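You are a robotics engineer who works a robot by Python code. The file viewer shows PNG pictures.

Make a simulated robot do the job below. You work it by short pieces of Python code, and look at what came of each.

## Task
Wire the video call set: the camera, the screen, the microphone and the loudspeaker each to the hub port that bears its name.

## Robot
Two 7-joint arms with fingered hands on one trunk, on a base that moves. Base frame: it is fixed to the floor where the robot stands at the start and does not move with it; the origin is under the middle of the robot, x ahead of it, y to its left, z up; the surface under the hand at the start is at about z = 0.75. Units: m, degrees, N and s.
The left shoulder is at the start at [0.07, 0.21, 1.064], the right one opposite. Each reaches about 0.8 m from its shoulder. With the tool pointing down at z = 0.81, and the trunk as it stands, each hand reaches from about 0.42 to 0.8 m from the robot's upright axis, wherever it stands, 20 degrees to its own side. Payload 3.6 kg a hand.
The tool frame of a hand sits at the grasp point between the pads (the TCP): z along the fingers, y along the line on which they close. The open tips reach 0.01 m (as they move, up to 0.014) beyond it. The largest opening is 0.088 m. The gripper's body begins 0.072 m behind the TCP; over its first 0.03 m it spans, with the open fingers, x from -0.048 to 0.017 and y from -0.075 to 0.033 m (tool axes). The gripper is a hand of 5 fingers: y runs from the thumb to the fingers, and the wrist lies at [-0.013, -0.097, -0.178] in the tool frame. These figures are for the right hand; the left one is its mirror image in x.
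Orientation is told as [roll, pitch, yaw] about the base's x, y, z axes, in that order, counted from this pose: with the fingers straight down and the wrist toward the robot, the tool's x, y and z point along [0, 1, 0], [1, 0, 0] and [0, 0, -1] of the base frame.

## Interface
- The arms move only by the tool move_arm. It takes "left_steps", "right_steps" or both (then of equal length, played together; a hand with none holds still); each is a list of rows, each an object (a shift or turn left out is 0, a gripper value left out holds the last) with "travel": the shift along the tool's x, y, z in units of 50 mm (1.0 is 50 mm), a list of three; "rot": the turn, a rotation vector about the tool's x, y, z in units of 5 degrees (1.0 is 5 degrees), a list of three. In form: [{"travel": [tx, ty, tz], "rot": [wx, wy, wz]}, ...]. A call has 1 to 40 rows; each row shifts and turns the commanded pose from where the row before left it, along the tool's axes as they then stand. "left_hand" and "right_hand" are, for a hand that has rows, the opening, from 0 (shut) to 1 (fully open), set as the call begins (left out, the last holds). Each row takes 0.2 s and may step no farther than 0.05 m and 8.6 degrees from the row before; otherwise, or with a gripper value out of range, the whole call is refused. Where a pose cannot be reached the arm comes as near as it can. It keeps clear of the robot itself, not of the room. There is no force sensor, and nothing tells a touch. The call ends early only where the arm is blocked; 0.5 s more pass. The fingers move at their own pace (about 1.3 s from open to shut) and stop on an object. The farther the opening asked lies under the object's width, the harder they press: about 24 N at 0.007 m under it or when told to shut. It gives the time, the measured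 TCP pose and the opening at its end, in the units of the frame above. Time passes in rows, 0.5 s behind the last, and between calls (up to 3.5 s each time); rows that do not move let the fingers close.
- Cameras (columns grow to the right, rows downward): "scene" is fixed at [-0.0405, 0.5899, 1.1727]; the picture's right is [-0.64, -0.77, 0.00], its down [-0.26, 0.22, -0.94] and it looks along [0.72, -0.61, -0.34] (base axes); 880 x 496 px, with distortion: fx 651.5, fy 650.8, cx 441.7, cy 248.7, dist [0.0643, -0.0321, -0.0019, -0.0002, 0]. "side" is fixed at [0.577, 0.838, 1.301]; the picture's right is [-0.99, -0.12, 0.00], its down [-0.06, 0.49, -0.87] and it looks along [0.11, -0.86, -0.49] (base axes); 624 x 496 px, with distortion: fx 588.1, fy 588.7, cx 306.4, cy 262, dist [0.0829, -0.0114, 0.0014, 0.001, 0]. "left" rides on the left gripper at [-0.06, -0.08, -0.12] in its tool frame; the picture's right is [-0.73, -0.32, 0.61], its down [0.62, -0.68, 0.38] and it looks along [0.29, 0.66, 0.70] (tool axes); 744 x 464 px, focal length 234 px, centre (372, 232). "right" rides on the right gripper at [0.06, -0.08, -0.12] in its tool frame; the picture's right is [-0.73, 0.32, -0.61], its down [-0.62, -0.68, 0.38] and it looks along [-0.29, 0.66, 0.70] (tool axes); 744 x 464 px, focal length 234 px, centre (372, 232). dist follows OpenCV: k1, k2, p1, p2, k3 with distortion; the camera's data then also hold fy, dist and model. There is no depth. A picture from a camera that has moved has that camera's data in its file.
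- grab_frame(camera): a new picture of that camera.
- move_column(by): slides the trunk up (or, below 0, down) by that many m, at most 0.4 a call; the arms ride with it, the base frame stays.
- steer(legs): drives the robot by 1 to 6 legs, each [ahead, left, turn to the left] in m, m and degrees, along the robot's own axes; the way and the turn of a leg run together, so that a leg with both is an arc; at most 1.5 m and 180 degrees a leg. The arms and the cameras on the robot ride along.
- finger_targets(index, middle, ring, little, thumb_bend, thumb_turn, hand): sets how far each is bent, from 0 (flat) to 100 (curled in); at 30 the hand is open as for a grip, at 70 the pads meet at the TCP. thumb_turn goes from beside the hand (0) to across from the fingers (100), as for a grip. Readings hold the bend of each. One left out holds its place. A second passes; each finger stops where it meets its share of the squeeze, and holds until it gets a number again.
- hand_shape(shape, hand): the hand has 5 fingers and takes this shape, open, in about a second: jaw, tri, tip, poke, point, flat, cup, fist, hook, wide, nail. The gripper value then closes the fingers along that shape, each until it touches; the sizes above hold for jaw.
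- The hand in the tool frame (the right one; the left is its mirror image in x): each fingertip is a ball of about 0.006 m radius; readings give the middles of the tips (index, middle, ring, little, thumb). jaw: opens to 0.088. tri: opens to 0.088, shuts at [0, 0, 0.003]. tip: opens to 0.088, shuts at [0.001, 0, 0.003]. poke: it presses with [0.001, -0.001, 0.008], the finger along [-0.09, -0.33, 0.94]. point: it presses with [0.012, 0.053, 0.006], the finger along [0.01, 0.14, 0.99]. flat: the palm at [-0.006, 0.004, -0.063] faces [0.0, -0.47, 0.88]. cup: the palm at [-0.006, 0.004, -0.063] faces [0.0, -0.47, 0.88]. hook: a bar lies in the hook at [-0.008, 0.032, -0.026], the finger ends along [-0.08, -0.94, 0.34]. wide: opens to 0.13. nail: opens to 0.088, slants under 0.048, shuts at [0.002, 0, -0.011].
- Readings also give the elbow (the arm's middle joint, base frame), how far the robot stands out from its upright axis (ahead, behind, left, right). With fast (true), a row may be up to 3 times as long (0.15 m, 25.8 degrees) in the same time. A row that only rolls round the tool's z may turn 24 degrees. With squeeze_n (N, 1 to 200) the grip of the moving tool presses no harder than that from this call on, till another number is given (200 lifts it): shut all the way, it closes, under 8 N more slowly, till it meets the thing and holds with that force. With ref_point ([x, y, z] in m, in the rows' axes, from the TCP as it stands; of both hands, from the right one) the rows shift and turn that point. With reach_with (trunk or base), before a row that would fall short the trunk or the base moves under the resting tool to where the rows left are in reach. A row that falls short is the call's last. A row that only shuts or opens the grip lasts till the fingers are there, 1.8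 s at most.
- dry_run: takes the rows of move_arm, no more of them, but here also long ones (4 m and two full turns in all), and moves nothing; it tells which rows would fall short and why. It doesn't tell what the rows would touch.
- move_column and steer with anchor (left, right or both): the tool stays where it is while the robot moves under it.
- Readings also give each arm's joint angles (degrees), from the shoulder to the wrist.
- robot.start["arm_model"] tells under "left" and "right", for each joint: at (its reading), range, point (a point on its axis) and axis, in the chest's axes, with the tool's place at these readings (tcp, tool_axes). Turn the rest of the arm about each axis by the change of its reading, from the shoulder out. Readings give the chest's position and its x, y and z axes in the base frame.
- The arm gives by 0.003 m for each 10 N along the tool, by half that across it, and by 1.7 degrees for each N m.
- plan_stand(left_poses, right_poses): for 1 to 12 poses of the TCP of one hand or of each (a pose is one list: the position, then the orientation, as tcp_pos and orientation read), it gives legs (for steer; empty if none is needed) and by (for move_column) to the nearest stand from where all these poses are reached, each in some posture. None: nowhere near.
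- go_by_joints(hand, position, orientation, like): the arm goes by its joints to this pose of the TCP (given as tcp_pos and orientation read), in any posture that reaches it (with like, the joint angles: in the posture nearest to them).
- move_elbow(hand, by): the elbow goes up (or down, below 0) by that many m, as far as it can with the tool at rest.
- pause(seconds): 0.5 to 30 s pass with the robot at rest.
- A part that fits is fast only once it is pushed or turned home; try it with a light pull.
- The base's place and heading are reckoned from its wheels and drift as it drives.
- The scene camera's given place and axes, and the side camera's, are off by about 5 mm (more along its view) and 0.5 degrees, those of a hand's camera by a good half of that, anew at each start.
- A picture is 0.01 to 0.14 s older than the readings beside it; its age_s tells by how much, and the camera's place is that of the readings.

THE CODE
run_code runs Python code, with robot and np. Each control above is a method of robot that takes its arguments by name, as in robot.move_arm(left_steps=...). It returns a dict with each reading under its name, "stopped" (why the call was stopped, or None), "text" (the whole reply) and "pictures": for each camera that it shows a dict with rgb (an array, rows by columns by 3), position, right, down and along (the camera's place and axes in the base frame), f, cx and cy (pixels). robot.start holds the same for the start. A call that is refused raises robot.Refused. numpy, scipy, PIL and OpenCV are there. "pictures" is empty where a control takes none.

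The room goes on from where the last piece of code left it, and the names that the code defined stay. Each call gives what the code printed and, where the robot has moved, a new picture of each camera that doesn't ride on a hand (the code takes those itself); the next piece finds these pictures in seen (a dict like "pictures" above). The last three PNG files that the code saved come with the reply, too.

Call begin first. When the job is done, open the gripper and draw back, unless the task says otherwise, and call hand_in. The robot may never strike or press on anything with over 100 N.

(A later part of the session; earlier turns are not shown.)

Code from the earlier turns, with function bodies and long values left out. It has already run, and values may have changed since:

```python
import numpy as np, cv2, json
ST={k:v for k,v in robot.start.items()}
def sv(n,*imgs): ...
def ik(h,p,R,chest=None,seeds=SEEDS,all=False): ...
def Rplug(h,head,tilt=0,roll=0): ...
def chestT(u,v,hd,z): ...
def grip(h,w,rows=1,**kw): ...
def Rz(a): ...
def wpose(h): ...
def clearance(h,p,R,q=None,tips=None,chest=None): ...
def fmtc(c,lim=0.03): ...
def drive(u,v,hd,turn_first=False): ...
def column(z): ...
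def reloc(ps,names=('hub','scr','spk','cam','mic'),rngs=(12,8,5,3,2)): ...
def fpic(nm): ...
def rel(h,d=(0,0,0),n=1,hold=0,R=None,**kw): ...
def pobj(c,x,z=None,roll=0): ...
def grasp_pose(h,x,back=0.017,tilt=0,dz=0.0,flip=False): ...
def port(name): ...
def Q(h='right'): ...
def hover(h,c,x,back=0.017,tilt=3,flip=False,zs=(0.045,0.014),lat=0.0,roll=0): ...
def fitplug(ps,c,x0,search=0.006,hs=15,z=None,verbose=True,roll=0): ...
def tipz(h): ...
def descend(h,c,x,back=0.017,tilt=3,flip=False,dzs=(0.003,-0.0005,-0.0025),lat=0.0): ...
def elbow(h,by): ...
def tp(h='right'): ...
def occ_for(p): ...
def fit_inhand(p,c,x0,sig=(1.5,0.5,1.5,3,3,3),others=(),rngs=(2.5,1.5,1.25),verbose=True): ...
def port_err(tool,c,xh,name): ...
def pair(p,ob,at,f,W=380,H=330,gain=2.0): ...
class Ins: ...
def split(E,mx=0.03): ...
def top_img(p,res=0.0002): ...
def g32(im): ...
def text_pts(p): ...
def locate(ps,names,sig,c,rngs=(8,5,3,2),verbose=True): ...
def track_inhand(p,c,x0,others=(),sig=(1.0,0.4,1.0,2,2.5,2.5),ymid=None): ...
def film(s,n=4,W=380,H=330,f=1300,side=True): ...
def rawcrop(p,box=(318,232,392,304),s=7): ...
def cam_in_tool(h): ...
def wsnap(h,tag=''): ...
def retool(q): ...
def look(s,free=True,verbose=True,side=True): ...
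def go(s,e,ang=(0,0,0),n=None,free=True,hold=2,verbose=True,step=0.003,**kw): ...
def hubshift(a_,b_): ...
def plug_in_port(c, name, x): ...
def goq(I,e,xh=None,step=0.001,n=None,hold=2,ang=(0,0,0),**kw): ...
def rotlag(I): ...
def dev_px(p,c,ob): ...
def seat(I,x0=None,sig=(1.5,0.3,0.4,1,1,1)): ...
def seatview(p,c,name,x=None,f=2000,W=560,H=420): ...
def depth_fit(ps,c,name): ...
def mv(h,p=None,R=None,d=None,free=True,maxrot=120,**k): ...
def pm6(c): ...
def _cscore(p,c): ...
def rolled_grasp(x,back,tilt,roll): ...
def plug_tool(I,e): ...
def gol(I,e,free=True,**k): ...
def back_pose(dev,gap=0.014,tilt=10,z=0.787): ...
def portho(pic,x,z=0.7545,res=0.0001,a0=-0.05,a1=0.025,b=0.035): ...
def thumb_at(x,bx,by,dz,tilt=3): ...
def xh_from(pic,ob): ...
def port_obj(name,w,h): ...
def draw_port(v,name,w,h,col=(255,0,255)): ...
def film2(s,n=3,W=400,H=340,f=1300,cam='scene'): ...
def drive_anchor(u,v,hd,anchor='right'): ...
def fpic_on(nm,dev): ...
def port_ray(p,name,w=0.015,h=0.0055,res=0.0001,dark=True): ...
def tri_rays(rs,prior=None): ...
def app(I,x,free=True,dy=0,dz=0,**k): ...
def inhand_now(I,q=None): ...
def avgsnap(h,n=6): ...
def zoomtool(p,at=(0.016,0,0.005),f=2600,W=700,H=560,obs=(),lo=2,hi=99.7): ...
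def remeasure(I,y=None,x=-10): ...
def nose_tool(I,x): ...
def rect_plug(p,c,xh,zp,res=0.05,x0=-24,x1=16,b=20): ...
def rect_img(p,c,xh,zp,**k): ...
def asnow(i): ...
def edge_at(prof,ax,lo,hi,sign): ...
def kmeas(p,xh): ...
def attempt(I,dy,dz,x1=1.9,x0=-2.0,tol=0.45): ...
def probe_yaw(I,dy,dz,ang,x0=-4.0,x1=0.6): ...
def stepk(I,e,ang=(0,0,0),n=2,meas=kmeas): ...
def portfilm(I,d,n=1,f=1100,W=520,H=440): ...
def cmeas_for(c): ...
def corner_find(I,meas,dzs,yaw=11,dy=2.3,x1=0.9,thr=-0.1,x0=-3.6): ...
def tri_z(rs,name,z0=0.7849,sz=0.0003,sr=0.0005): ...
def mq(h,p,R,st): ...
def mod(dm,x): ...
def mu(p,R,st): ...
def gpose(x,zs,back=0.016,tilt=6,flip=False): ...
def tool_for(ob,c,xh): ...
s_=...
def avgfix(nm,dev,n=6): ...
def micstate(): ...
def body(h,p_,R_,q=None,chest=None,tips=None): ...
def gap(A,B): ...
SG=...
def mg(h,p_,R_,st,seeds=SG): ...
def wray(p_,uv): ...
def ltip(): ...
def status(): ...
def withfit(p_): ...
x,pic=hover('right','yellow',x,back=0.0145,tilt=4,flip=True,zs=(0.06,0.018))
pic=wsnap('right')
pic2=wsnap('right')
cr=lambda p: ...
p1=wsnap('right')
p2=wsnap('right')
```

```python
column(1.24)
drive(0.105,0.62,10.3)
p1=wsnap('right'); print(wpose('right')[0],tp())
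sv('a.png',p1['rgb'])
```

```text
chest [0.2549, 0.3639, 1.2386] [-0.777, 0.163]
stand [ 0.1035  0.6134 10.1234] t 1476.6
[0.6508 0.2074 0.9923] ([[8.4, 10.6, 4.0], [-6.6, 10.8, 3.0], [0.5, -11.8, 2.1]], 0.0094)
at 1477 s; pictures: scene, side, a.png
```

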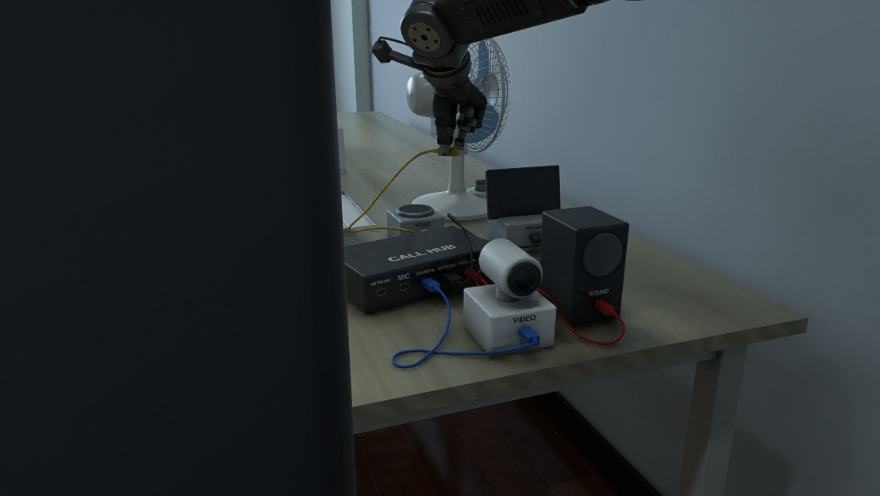

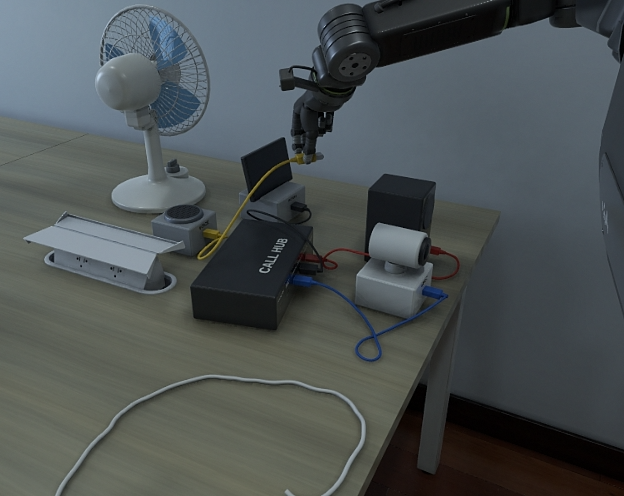

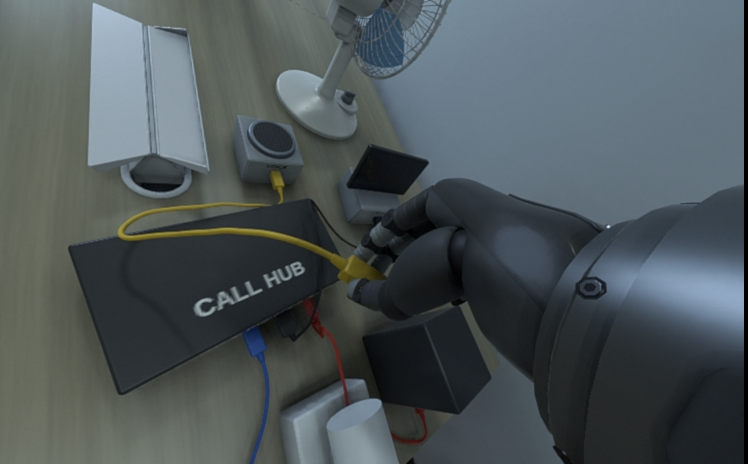

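```python
column(1.19)
drive(0.105,0.74,10.1)
mv('right',[0.635,0.345,0.90],Rplug('right',35,4),step=0.012)
p1=wsnap('right'); print(Q('right'))
sv('a.png',p1['rgb'])
```

```text
chest [0.312, 0.5458, 1.1924] [-0.727, 0.213]
stand [ 0.106   0.7363 10.0234] t 1480.0
right at [0.6339 0.3454 0.8975] hd 35.1 err [-1.1  0.4 -2.5] [ 0.1 -0.1  0.1] marg 9 | 
[  99.4   82.1 -122.6  111.3   43.   -72.4  110.5]
at 1482 s; pictures: scene, side, a.png
```

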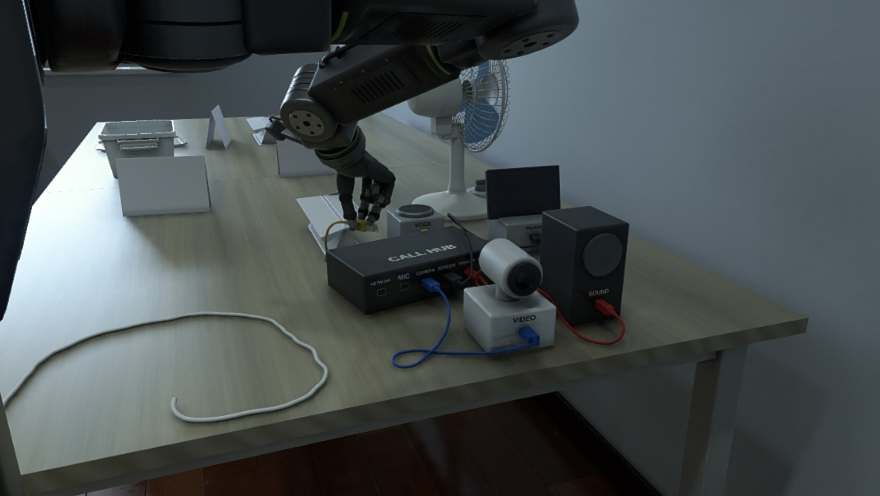

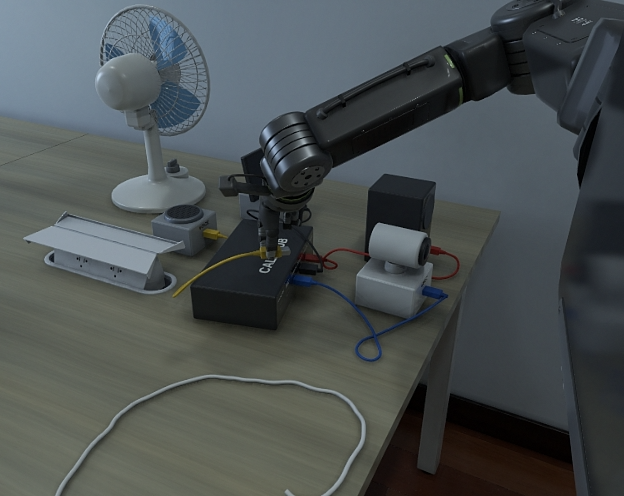

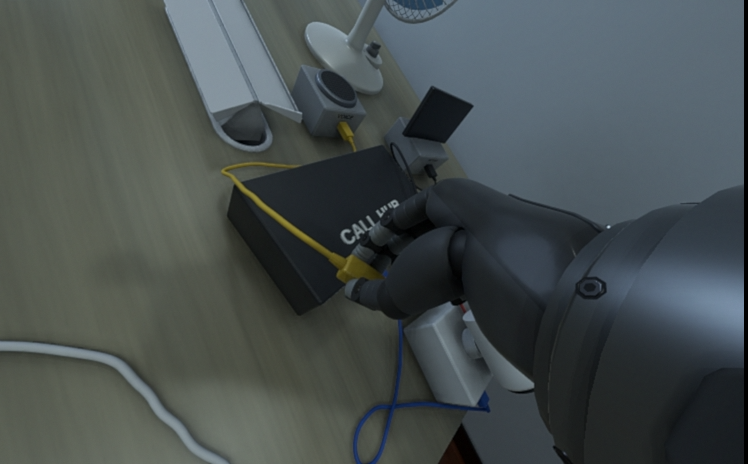

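```python
drive_anchor(0.105,0.86,15)
p1=wsnap('right'); ps=reloc([p1],names=('hub','scr','cam','mic'))
print(wpose('right')[0],Q('right'),ST['chest position'])
sv('a.png',p1['rgb'])
```

```text
stand [ 0.106   0.8591 14.8234] t 1486.2 None [0.6326 0.3416 0.8987] [  96.8  100.4 -116.1   97.6   47.2  -58.6   86.8]
locate mm [ 3.37  4.13 -0.  ] deg [-0.    0.    0.17] n 225 med 0.31 text [-0.59 -0.03]
stand [ 0.1074  0.8616 14.9976]
[0.6355 0.3457 0.8987] [  96.8  100.4 -116.1   97.6   47.2  -58.6   86.8] [0.4064, 0.7729, 1.1894]
at 1486 s; pictures: scene, side, a.png
```

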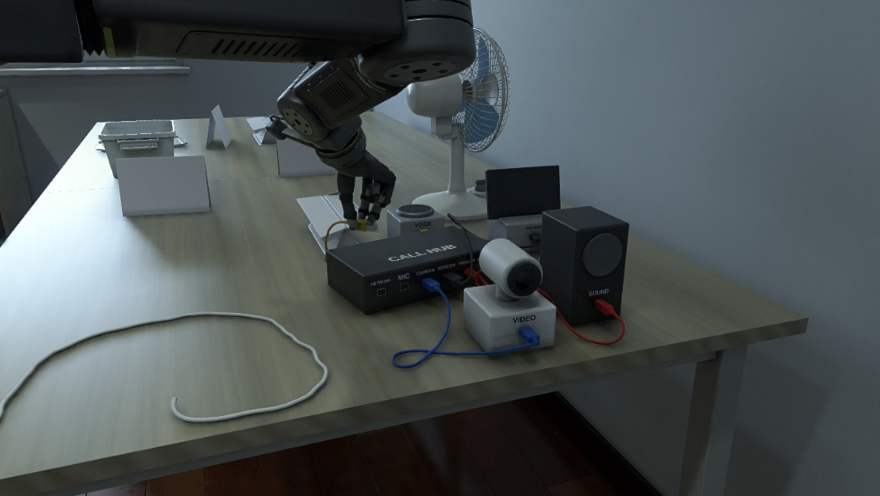

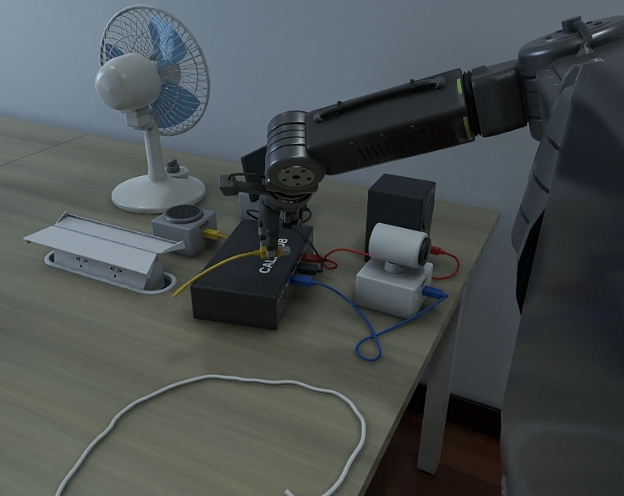

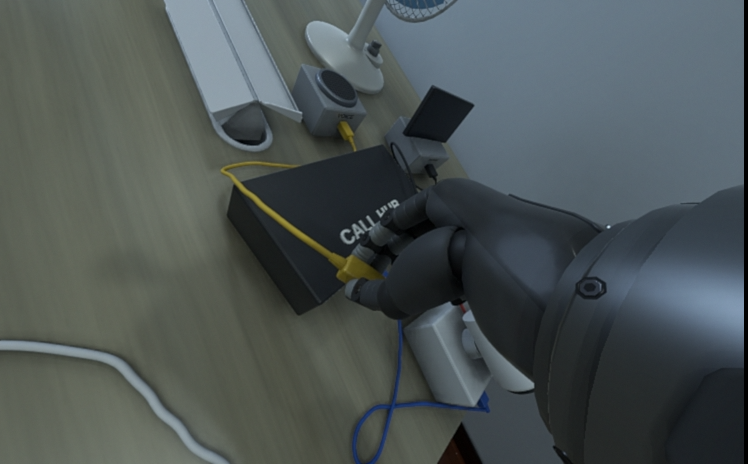

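```python
column(1.24)
for p_,h_ in (([0.59,0.32,0.95],15),([0.58,0.34,0.93],0),([0.585,0.39,0.85],-12),([0.59,0.40,0.762],-18)):
    print(mu(np.array(p_),Rplug('right',h_,4),(0.107,0.862,15,1.24)))
mv('right',[0.585,0.32,0.95],Rplug('right',20,4),step=0.012)
p1=wsnap('right'); print(Q('right'),tp())
sv('a.png',p1['rgb'])
```

```text
chest [0.4059, 0.7743, 1.2383] [-0.776, 0.164]
(31, array([ -4., 111., -41., 100.,  58., -49., 123.]))
(18, array([-13., 106., -30., 101.,  60., -63., 135.]))
(4, array([  80.,   81., -119.,   93.,   55.,  -77.,  147.]))
(12, array([  61.,   67., -113.,   76.,   60.,  -68.,  154.]))
right at [0.5834 0.3194 0.9507] hd 20.3 err [-1.6 -0.6  0.7] [ 0.2 -0.   0.3] marg 14 | 
  WARNING shoulder [  93.8  106.8 -112.7  102.9   45.   -67.5   97.8]
[  93.8  106.8 -112.7  102.9   45.   -67.5   97.8] ([[7.8, 11.1, 3.9], [-6.2, 11.4, 3.1], [1.0, -11.7, 2.5]], 0.0082)
at 1489 s; pictures: scene, side, a.png
```

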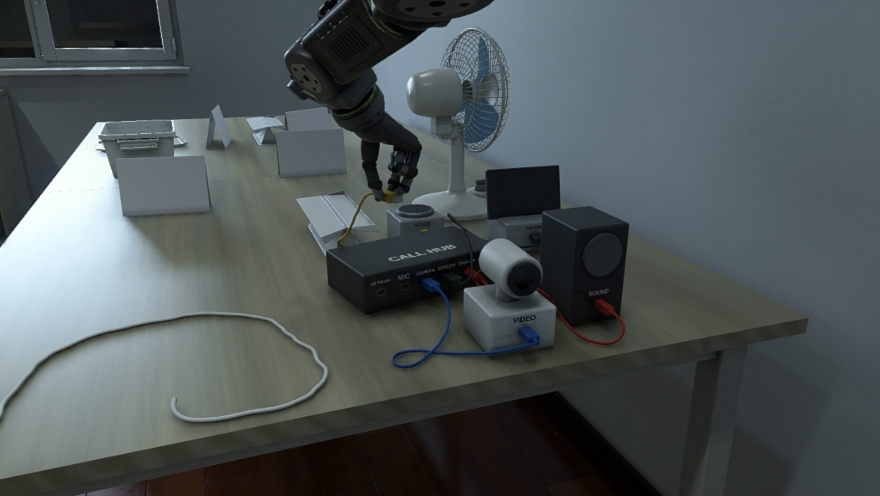

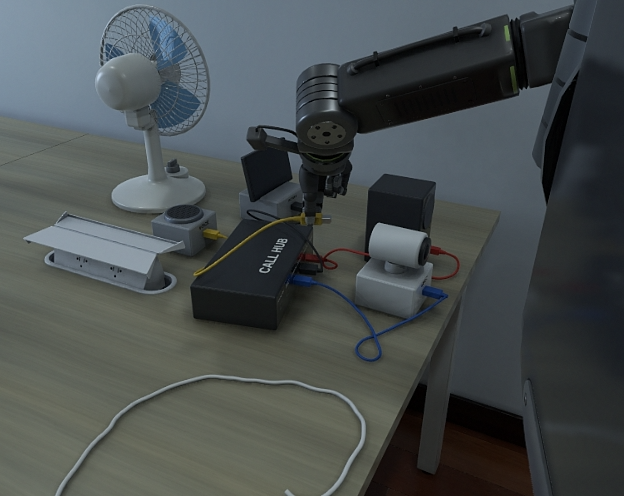

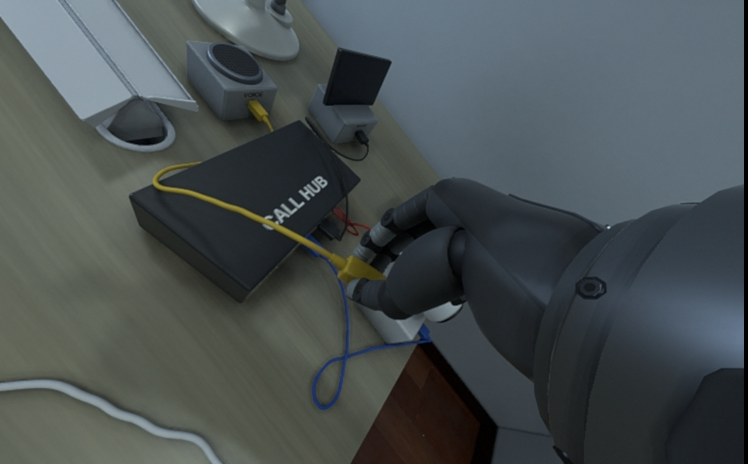

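```python
pa=avgsnap('right')
sv('a.png',cr(pic2),cr(pa))
s_=avgfix('side') if 'avgfix' in globals() else fpic('side')
sv('b.png',cv2.resize(s_['rgb'][170:260,260:380],None,fx=6,fy=6,interpolation=cv2.INTER_CUBIC))
```

```text
Traceback (most recent call last):
  File "code339", line 3, in <module>
    s_=avgfix('side') if 'avgfix' in globals() else fpic('side')
       ~~~~~~^^^^^^^^
TypeError: avgfix() missing 1 required positional argument: 'dev'
at 1489 s; pictures: a.png
```

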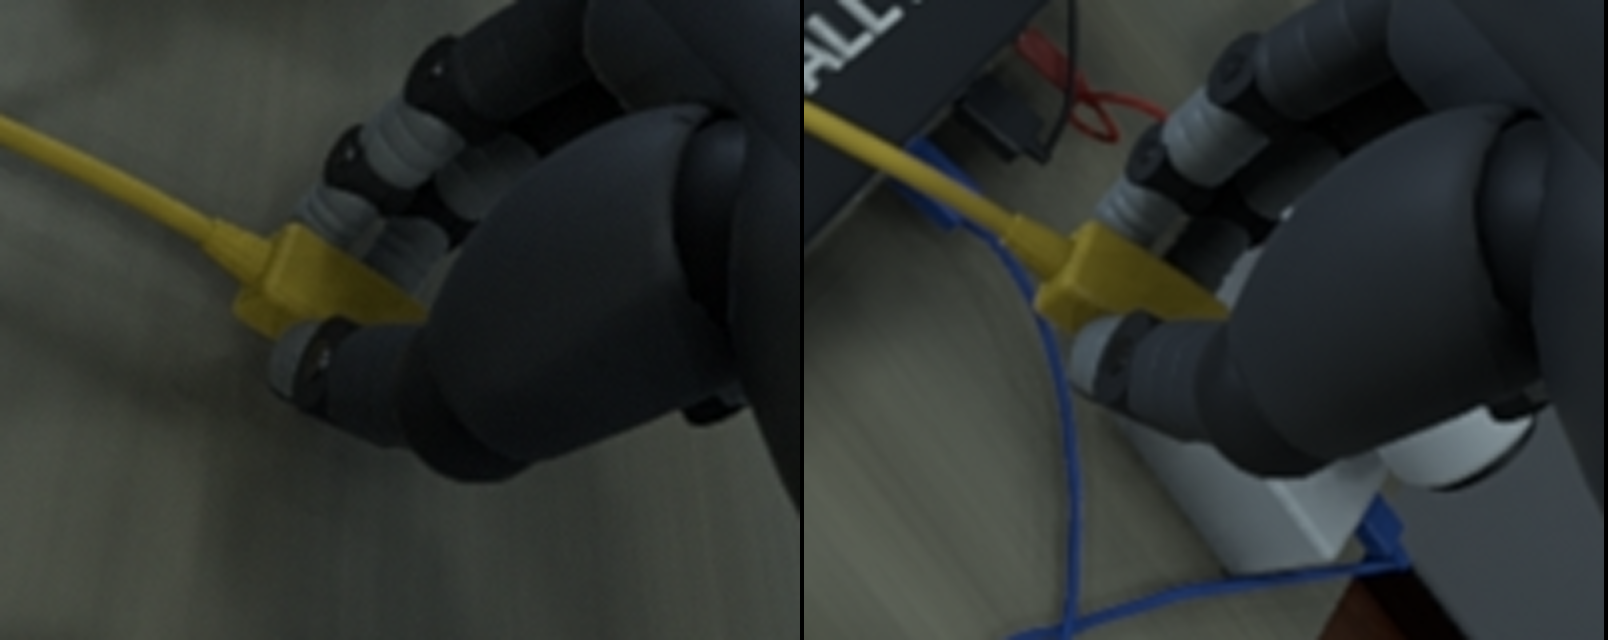

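```python
mv('right',[0.615,0.40,0.87],Rplug('right',10,4),step=0.012); print(Q('right'))
mv('right',[0.612,0.425,0.80],Rplug('right',-5,4),step=0.012); print(Q('right'))
p1=wsnap('right'); print(tp())
sv('a.png',p1['rgb'])
```

```text
right at [0.6164 0.3989 0.8688] hd 10.1 err [ 1.4 -1.1 -1.2] [-0.1  0.2  0.1] marg 10 | 
[  86.3   85.6 -122.4   98.7   45.   -70.5  130.2]
right at [0.6119 0.4241 0.8008] hd -4.8 err [-0.1 -0.9  0.8] [-0.2  0.1  0.2] marg 12 | 
[  76.1   70.7 -124.4   87.1   53.9  -69.   149.9]
([[7.8, 11.1, 3.9], [-6.2, 11.4, 3.1], [1.0, -11.7, 2.5]], 0.009)
at 1493 s; pictures: scene, side, a.png
```

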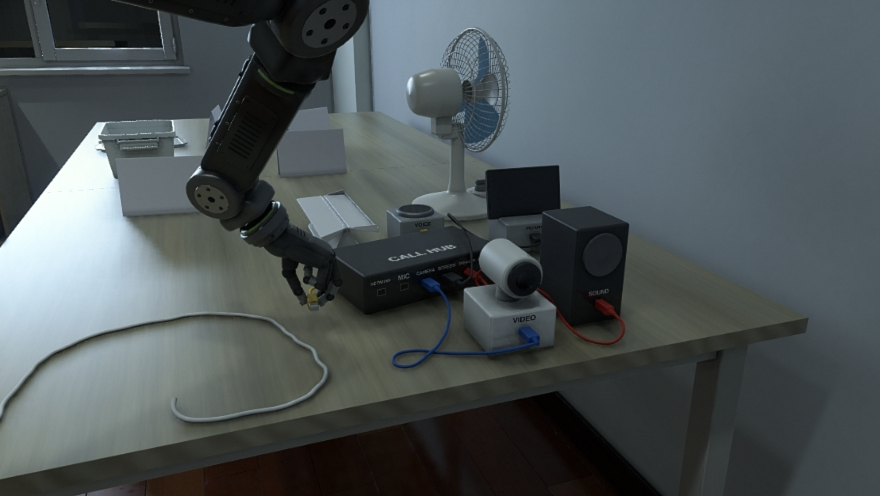

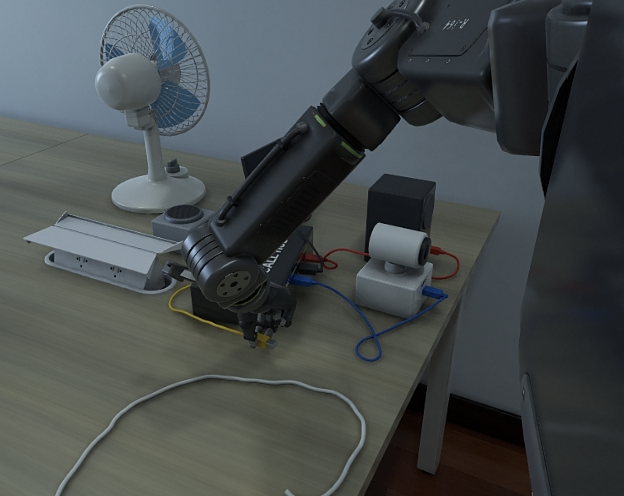

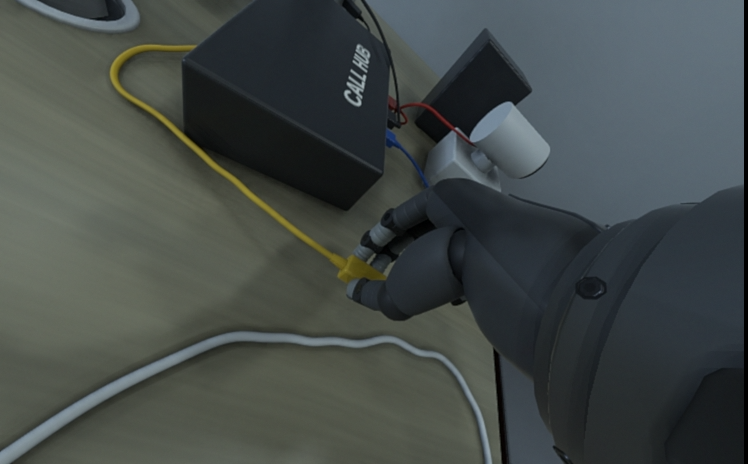

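```python
mv('right',[0.608,0.43,0.775],Rplug('right',-18,4),step=0.008,hold=2); print(Q('right'),tipz('right').round(1))
mv('right',[0.608,0.43,0.7655],step=0.004,hold=2,ignore=('table',)); print(tipz('right').round(1))
pic=wsnap('right'); sv('a.png',cr(pic))
```

```text
right at [0.6094 0.4311 0.7745] hd -18.1 err [ 1.4  1.1 -0.5] [ 0.1 -0.3 -0.1] marg 12 | table-middle 13
[  72.1   63.9 -124.1   78.    64.3  -69.2  157.4] [19.1 18.9 20.1]
right at [0.6091 0.4309 0.7669] hd -18.1 err [1.1 0.9 1.4] [ 0.1 -0.2 -0.1] marg 13 | table-middle 5
[11.5 11.3 12.5]
at 1496 s; pictures: scene, side, a.png
```

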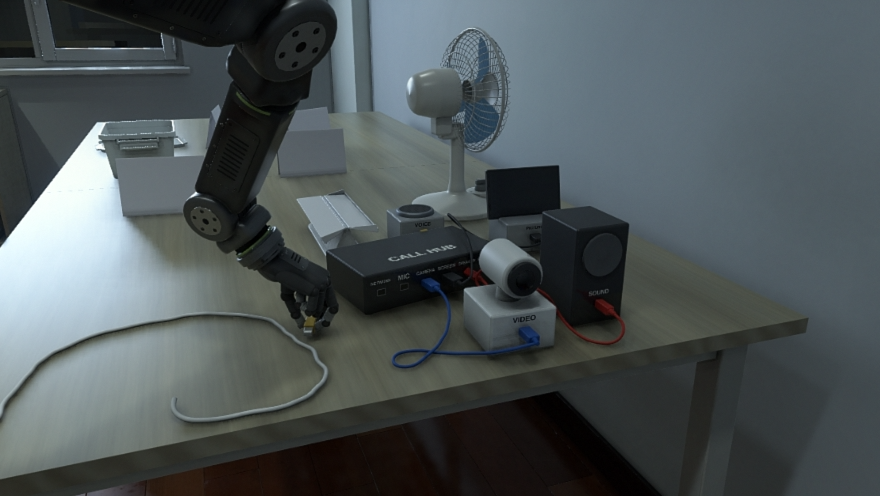

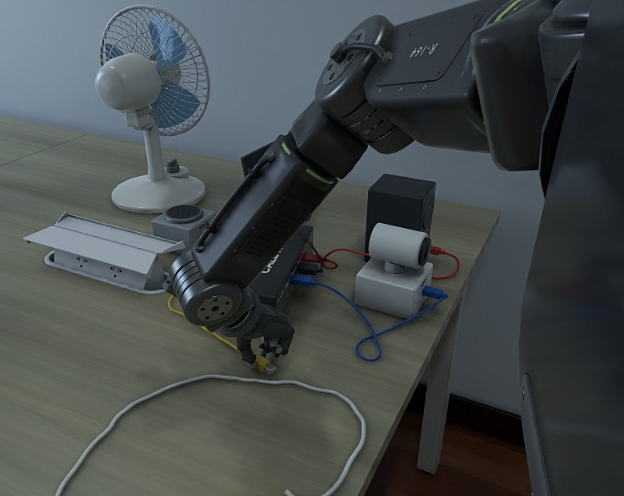

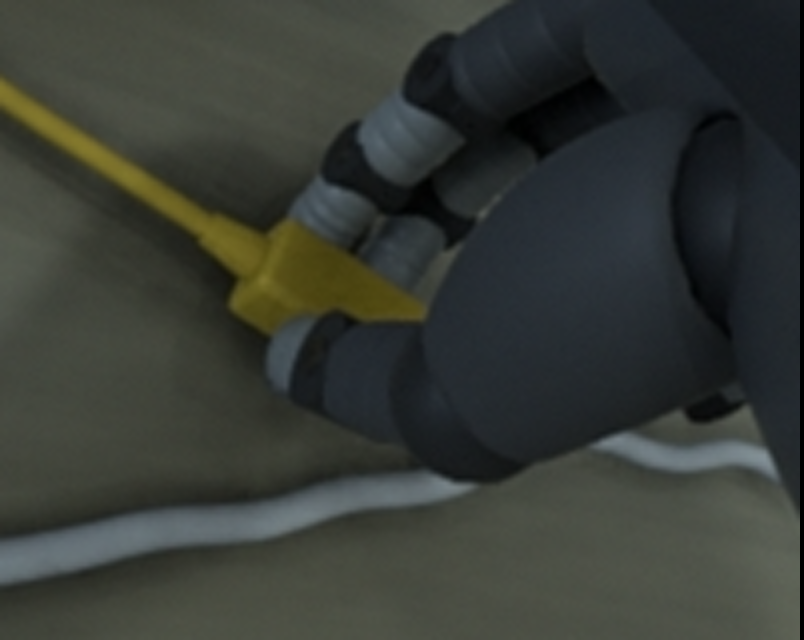

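```python
rel('right',[0,0,-0.0042],n=2,hold=2); print(tipz('right').round(1))
grip('right',0.024,squeeze_n=14)
pic=wsnap('right')
rel('right',[0,0,0.03],n=4,hold=1); pic2b=wsnap('right')
sv('a.png',cr(pic),cr(pic2b))
```

```text
[6.5 6.2 7.4]
right width 0.0228 bend [59.0, 59.0, 96.0, 97.0, 59.0, 100.0] 
   tips mm [[6.9, 18.1, 4.2], [-7.1, 17.7, 2.3], [-20.7, -6.4, -46.2], [-30.4, -7.2, -53.7], [0.4, -19.0, 2.5]]
at 1500 s; pictures: scene, side, a.png
```

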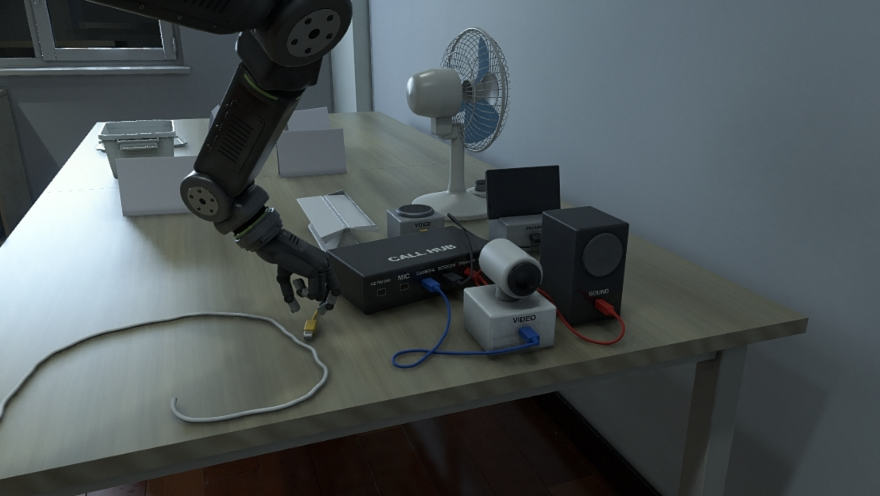

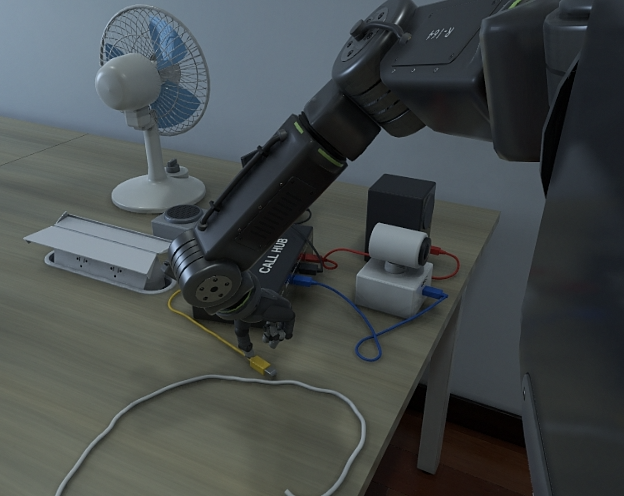

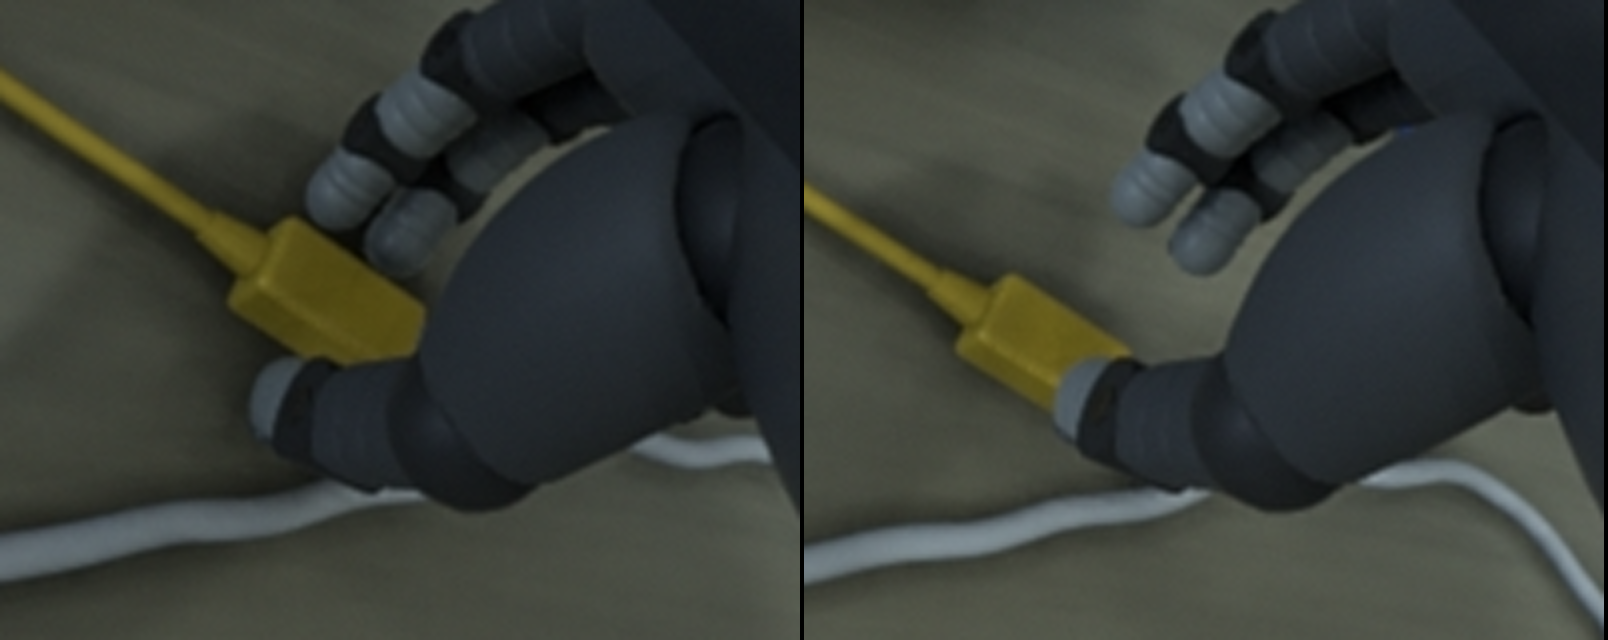

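```python
mv('right',[0.59,0.45,0.86],Rplug('right',10,4)); p1=wsnap('right')
x=fitplug([pic2b,p1],'yellow',[0.595,0.4345,162],search=0.006,hs=15); Y1=x.copy()
gp,gR=grasp_pose('right',Y1,0.0155,6); print(gp,fmtc(clearance('right',gp,gR),0.05))
SF=[[60,80,-100,70,140,-64,-110],[50,70,-80,50,140,-60,-100],[80,90,-110,80,130,-50,-90],[30,70,-60,60,150,-60,-110]]
for st in [(0.105,0.86,15,1.16),(0.105,0.75,15,1.16),(0.105,0.65,15,1.16),(0.105,0.65,15,1.10),(0.105,0.55,15,1.16),(0.105,0.55,15,1.10),(0.105,0.45,15,1.12),(0.105,0.65,30,1.12),(0.2,0.6,15,1.12)]:
    out=ik('right',gp,gR,chestT(*st),SF+SG,all=True)
    neg=[o for o in out if o[1][5]<0]; pos=[o for o in out if o[1][5]>0]
    print(st,'neg',(int(neg[0][0]),neg[0][1].round(0)) if neg else None,'pos',(int(pos[0][0]),pos[0][1].round(0)) if pos else None)
sv('a.png',p1['rgb'])
```

```text
right at [0.5886 0.4484 0.858 ] hd 9.6 err [-1.4 -1.6 -2. ] [-0.1  0.1 -0.4] marg 5 | 
yellow sil [0.596  0.4355] 163.2 edge [  0.5954   0.4355 164.0552]
[0.6106 0.4312 0.762 ] table-index 1, hub-thumb 39
(0.105, 0.86, 15, 1.16) neg (12, array([  40.,   74.,  -71.,   51.,  140.,  -69., -104.])) pos (12, array([ 43.,  75., -76.,  51., -38.,  68.,  76.]))
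(0.105, 0.75, 15, 1.16) neg (28, array([ 37.,  77., -68.,  77., 131., -53., -84.])) pos (29, array([ 45.,  77., -78.,  77., -46.,  51.,  94.]))
(0.105, 0.65, 15, 1.16) neg (37, array([ 46.,  72., -76.,  89., 118., -43., -65.])) pos (40, array([ 54.,  73., -86.,  89., -58.,  41., 113.]))
(0.105, 0.65, 15, 1.1) neg (34, array([ 59.,  78., -84.,  96., 118., -46., -59.])) pos (34, array([ 61.,  78., -86.,  96., -61.,  46., 121.]))
(0.105, 0.55, 15, 1.16) neg (44, array([ 55.,  63., -86.,  94., 104., -37., -44.])) pos (37, array([ 63.,  63., -96.,  94., -71.,  33., 135.]))
(0.105, 0.55, 15, 1.1) neg (40, array([ 66.,  68., -90., 102., 104., -41., -37.])) pos (30, array([ 72.,  67., -98., 102., -73.,  38., 142.]))
(0.105, 0.45, 15, 1.12) neg (44, array([ 67.,  52., -93.,  98.,  91., -37., -19.])) pos (10, array([ 66.,  52., -91.,  98., -90.,  38., 161.]))
(0.105, 0.65, 30, 1.12) neg (27, array([  65.,   98., -104.,  101.,  136.,  -36.,  -76.])) pos (43, array([ 14.,  99., -60., 101., -29.,  31.,  93.]))
(0.2, 0.6, 15, 1.12) neg (25, array([ 12.,  80., -43., 118.,  94., -38., -37.])) pos (25, array([ 39.,  83., -73., 118., -83.,  34., 142.]))
at 1502 s; pictures: scene, side, a.png
```

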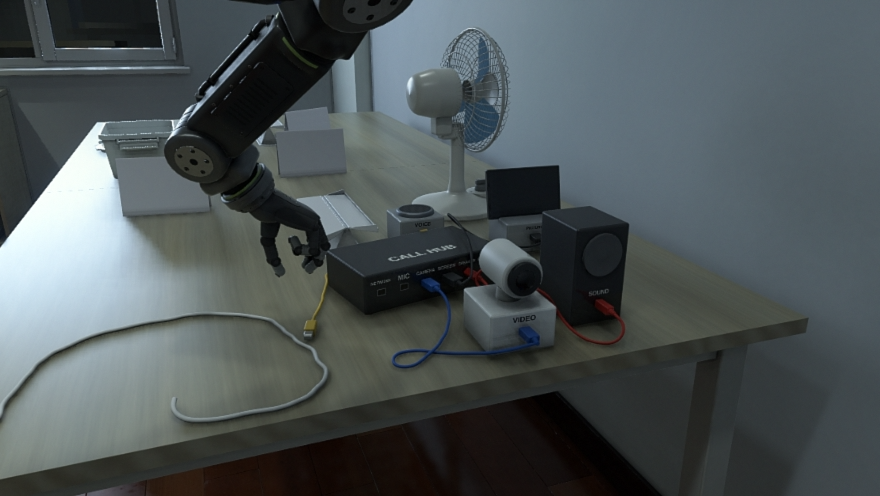

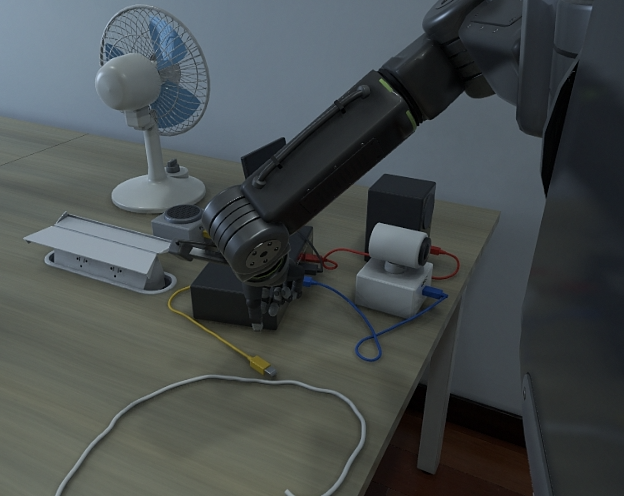

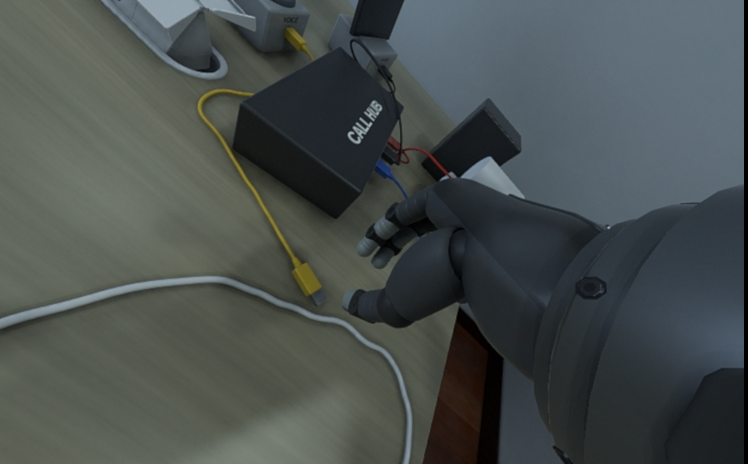

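```python
pt,hd=port('MIC'); print(pt,hd)
for st in [(0.105,0.86,15,1.14),(0.105,0.82,15,1.16),(0.105,0.80,15,1.16),(0.105,0.78,15,1.16),(0.105,0.78,15,1.22),(0.105,0.75,15,1.16),(0.105,0.75,15,1.22)]:
    out=[o for o in ik('right',gp,gR,chestT(*st),SF,all=True) if o[1][5]<0]
    up=[o for o in ik('right',np.array([0.60,0.36,0.93]),Rplug('right',130,6),chestT(*st),SF,all=True) if o[1][5]<0]
    print(st,'pick',int(out[0][0]) if out else None,'up',(int(up[0][0]),up[0][1].round(0)) if up else None,'mid',mu(np.array([0.60,0.29,0.93]),Rplug('right',60,6),st)[0],'pre',mu(np.array([0.59,0.275,0.86]),Rplug('right',13,6),st)[0],'ins',mu(pt-Rz(hd)@[0.035,0,-0.0045],Rplug('right',hd,6),st))
```

```text
[0.6446 0.2819 0.7847] 13.236855404465967
(0.105, 0.86, 15, 1.14) pick 12 up (18, array([ 59., 102., -75.,  74., 137., -63., -65.])) mid 33 pre 35 ins (30, array([ 17.,  93., -55.,  82.,  51., -50., 112.]))
(0.105, 0.82, 15, 1.16) pick 18 up (25, array([ 66., 103., -83.,  84., 133., -56., -59.])) mid 34 pre 31 ins (25, array([ 22.,  90., -60.,  87.,  45., -56., 119.]))
(0.105, 0.8, 15, 1.16) pick 21 up (27, array([ 65., 104., -82.,  88., 131., -53., -55.])) mid 33 pre 28 ins (22, array([ 58.,  90., -96.,  91.,  44., -59., 122.]))
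(0.105, 0.78, 15, 1.16) pick 24 up (30, array([ 64., 104., -81.,  92., 129., -51., -52.])) mid 33 pre 26 ins (19, array([ 61.,  89., -98.,  94.,  43., -62., 124.]))
(0.105, 0.78, 15, 1.22) pick 23 up (32, array([ 74., 100., -98.,  89., 132., -44., -58.])) mid 39 pre 20 ins (25, array([ 51.,  82., -97.,  85.,  40., -55., 130.]))
(0.105, 0.75, 15, 1.16) pick 28 up (34, array([ 61., 104., -78.,  98., 126., -47., -46.])) mid 30 pre 20 ins (14, array([  67.,   88., -103.,   98.,   42.,  -66.,  128.]))
(0.105, 0.75, 15, 1.22) pick 27 up (36, array([ 69., 100., -94.,  95., 128., -40., -52.])) mid 33 pre 14 ins (21, array([ 53.,  80., -98.,  89.,  38., -60., 134.]))
at 1502 s; pictures: none, as the robot has not moved
```

```python
mv('right',[0.60,0.42,0.93],Rplug('right',60,4)); print(Q('right'))
drive(0.105,0.81,15)
column(1.20)
p1=wsnap('right'); ps=reloc([p1],names=('hub','scr','cam','mic'))
mv('right',[0.61,0.42,0.88],Rplug('right',115,6)); print(Q('right'))
mv('right',[0.61,0.43,0.85],Rplug('right',164,6)); print(Q('right'))
p2=wsnap('right'); sv('a.png',p1['rgb'],p2['rgb'])
```

```text
right at [0.6006 0.4185 0.9304] hd 60.0 err [ 0.6 -1.5  0.4] [ 0.1 -0.1 -0. ] marg 32 | 
  WARNING shoulder [  84.2  106.6 -111.   112.5   41.7  -44.9   77.7]
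[  84.2  106.6 -111.   112.5   41.7  -44.9   77.7]
stand [ 0.1075  0.8127 15.1976] t 1506.2
chest [0.3859, 0.7278, 1.2027] [-0.736, 0.204]
locate mm [-1.13 -0.93 -0.  ] deg [0.   0.   0.01] n 178 med 0.38 text []
stand [ 0.1062  0.8117 15.2096]
right at [0.611  0.4202 0.8776] hd 114.8 err [ 1.   0.2 -2.4] [-0.2  0.2 -0.2] marg 40 | 
[  77.9  100.2 -106.9   97.7  113.9  -27.9  -29.3]
right at [0.6104 0.4287 0.848 ] hd 164.1 err [ 0.4 -1.3 -2. ] [-0.1  0.   0.1] marg 20 | 
[  78.6   83.6 -112.2   72.3  144.2  -59.3  -94.7]
at 1513 s; pictures: scene, side, a.png
```

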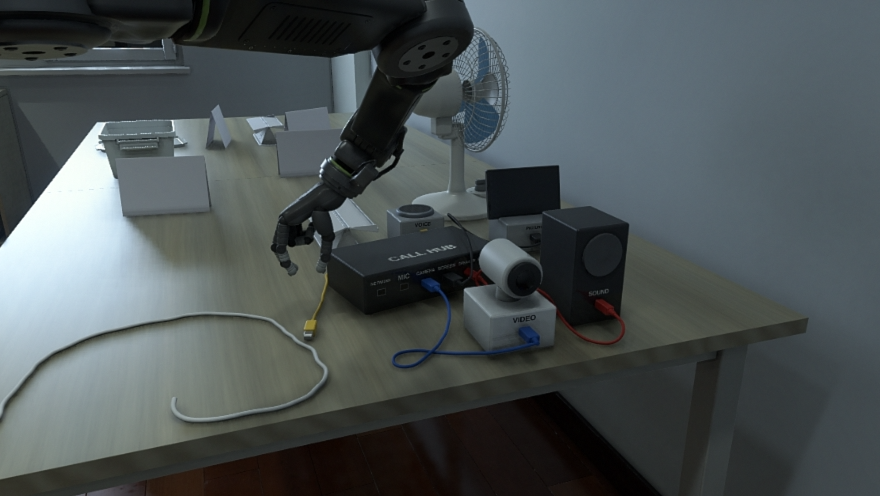

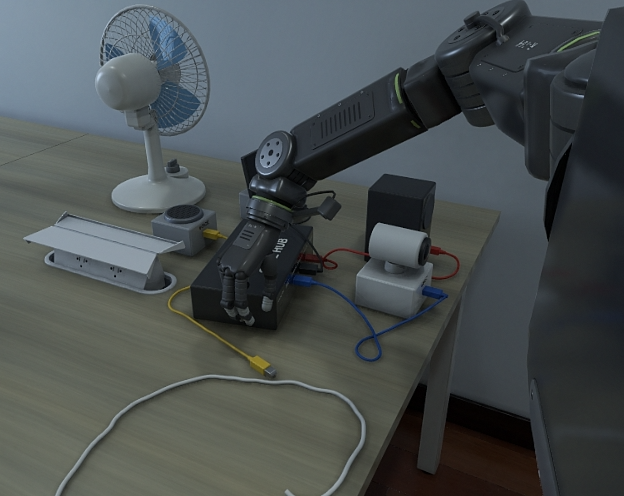

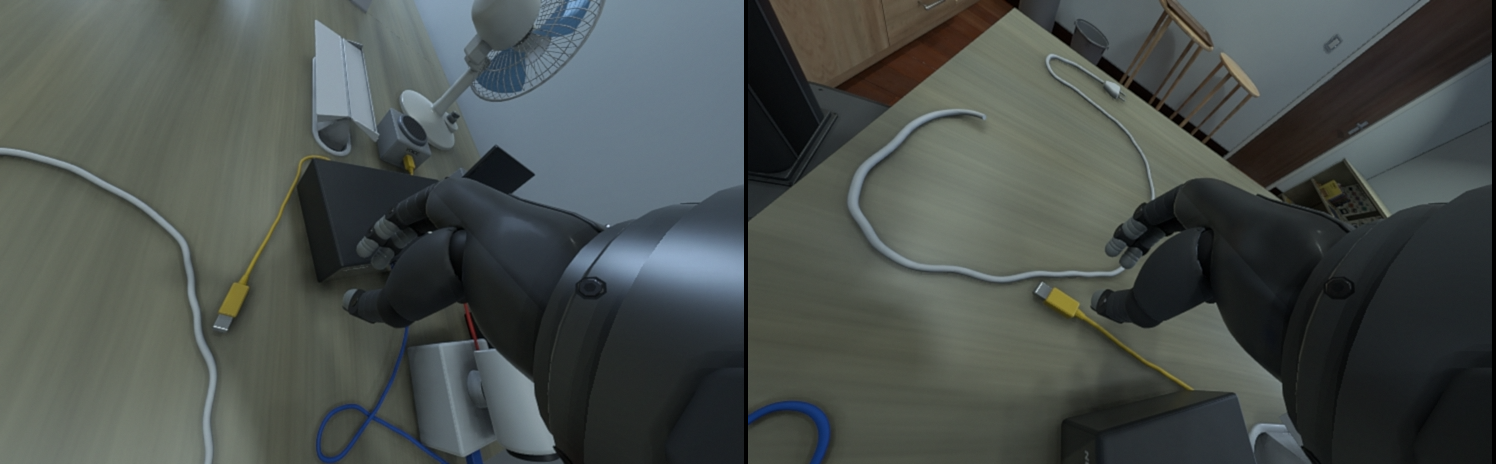

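```python
x=fitplug([p2],'yellow',Y1,search=0.003,hs=0)
x,pic=hover('right','yellow',x,back=0.0155,tilt=6,zs=(0.045,0.016))
print(tp(),Q('right'))
sv('a.png',cr(pic))
```

```text
yellow sil [0.5936 0.4327] 164.1 edge [  0.5928   0.4329 163.655 ]
right at [0.6064 0.4274 0.8067] hd 163.5 err [-1.6 -1.  -0.3] [ 0.2  0.1 -0.1] marg 12 | 
yellow sil [0.5941 0.4333] 163.8 edge [  0.5949   0.433  163.7328]
right at [0.61   0.4275 0.7765] hd 163.5 err [-0.1 -1.  -1.5] [ 0.2  0.1 -0.2] marg 9 | table-index 15
yellow sil [0.594  0.4335] 161.4 edge [  0.5935   0.4333 163.448 ]
([[6.9, 18.1, 4.2], [-7.1, 17.7, 2.3], [0.4, -19.0, 2.5]], 0.0228) [  61.5   74.5 -106.8   60.3  155.3  -56.1 -106.4]
at 1515 s; pictures: scene, side, a.png
```

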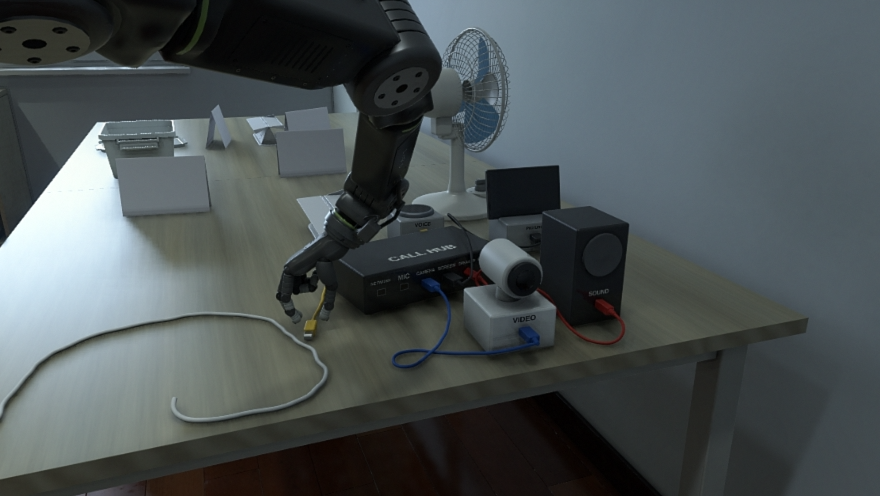

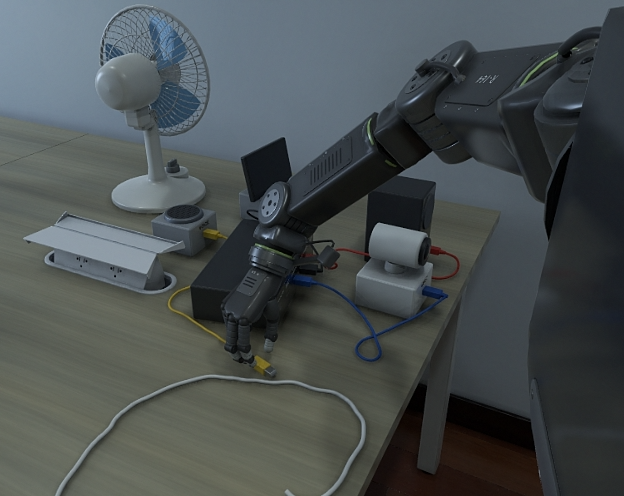

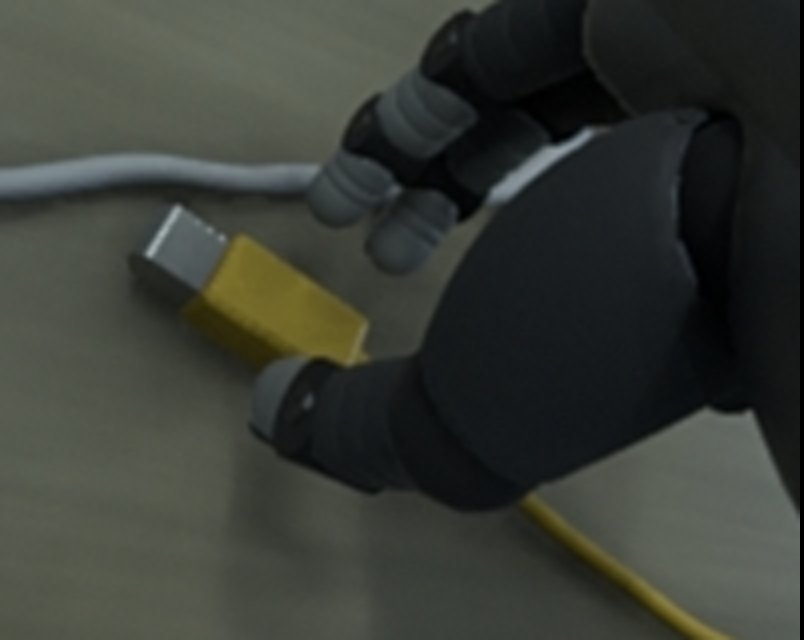

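```python
descend('right','yellow',x,back=0.0155,tilt=6,dzs=(0.007,0.003))
pic=avgsnap('right',4); x=fitplug([pic],'yellow',x,search=0.0,hs=0)
ob=pobj('yellow',x); print('xh',xh_from(pic,ob).round(1),Q('right'))
sv('a.png',cr(pic))
```

```text
right at [0.6099 0.4298 0.77  ] hd 163.5 err [1.3 1.  1. ] [0.2 0.1 0.1] marg 10 | table-index 9
   tip heights [14.6 15.  15.5]
right at [0.6102 0.4285 0.766 ] hd 163.5 err [ 1.6 -0.3  1. ] [ 0.  -0.3  0.1] marg 10 | table-index 5
   tip heights [10.5 11.  11.5]
yellow sil [0.5946 0.4332] 163.0 edge [  0.5949   0.4328 163.757 ]
xh [14.4 -0.1  9.3  0.1 -5.7 -0.2] [  55.7   73.5 -101.    58.8  154.4  -55.7 -107.1]
at 1517 s; pictures: scene, side, a.png
```

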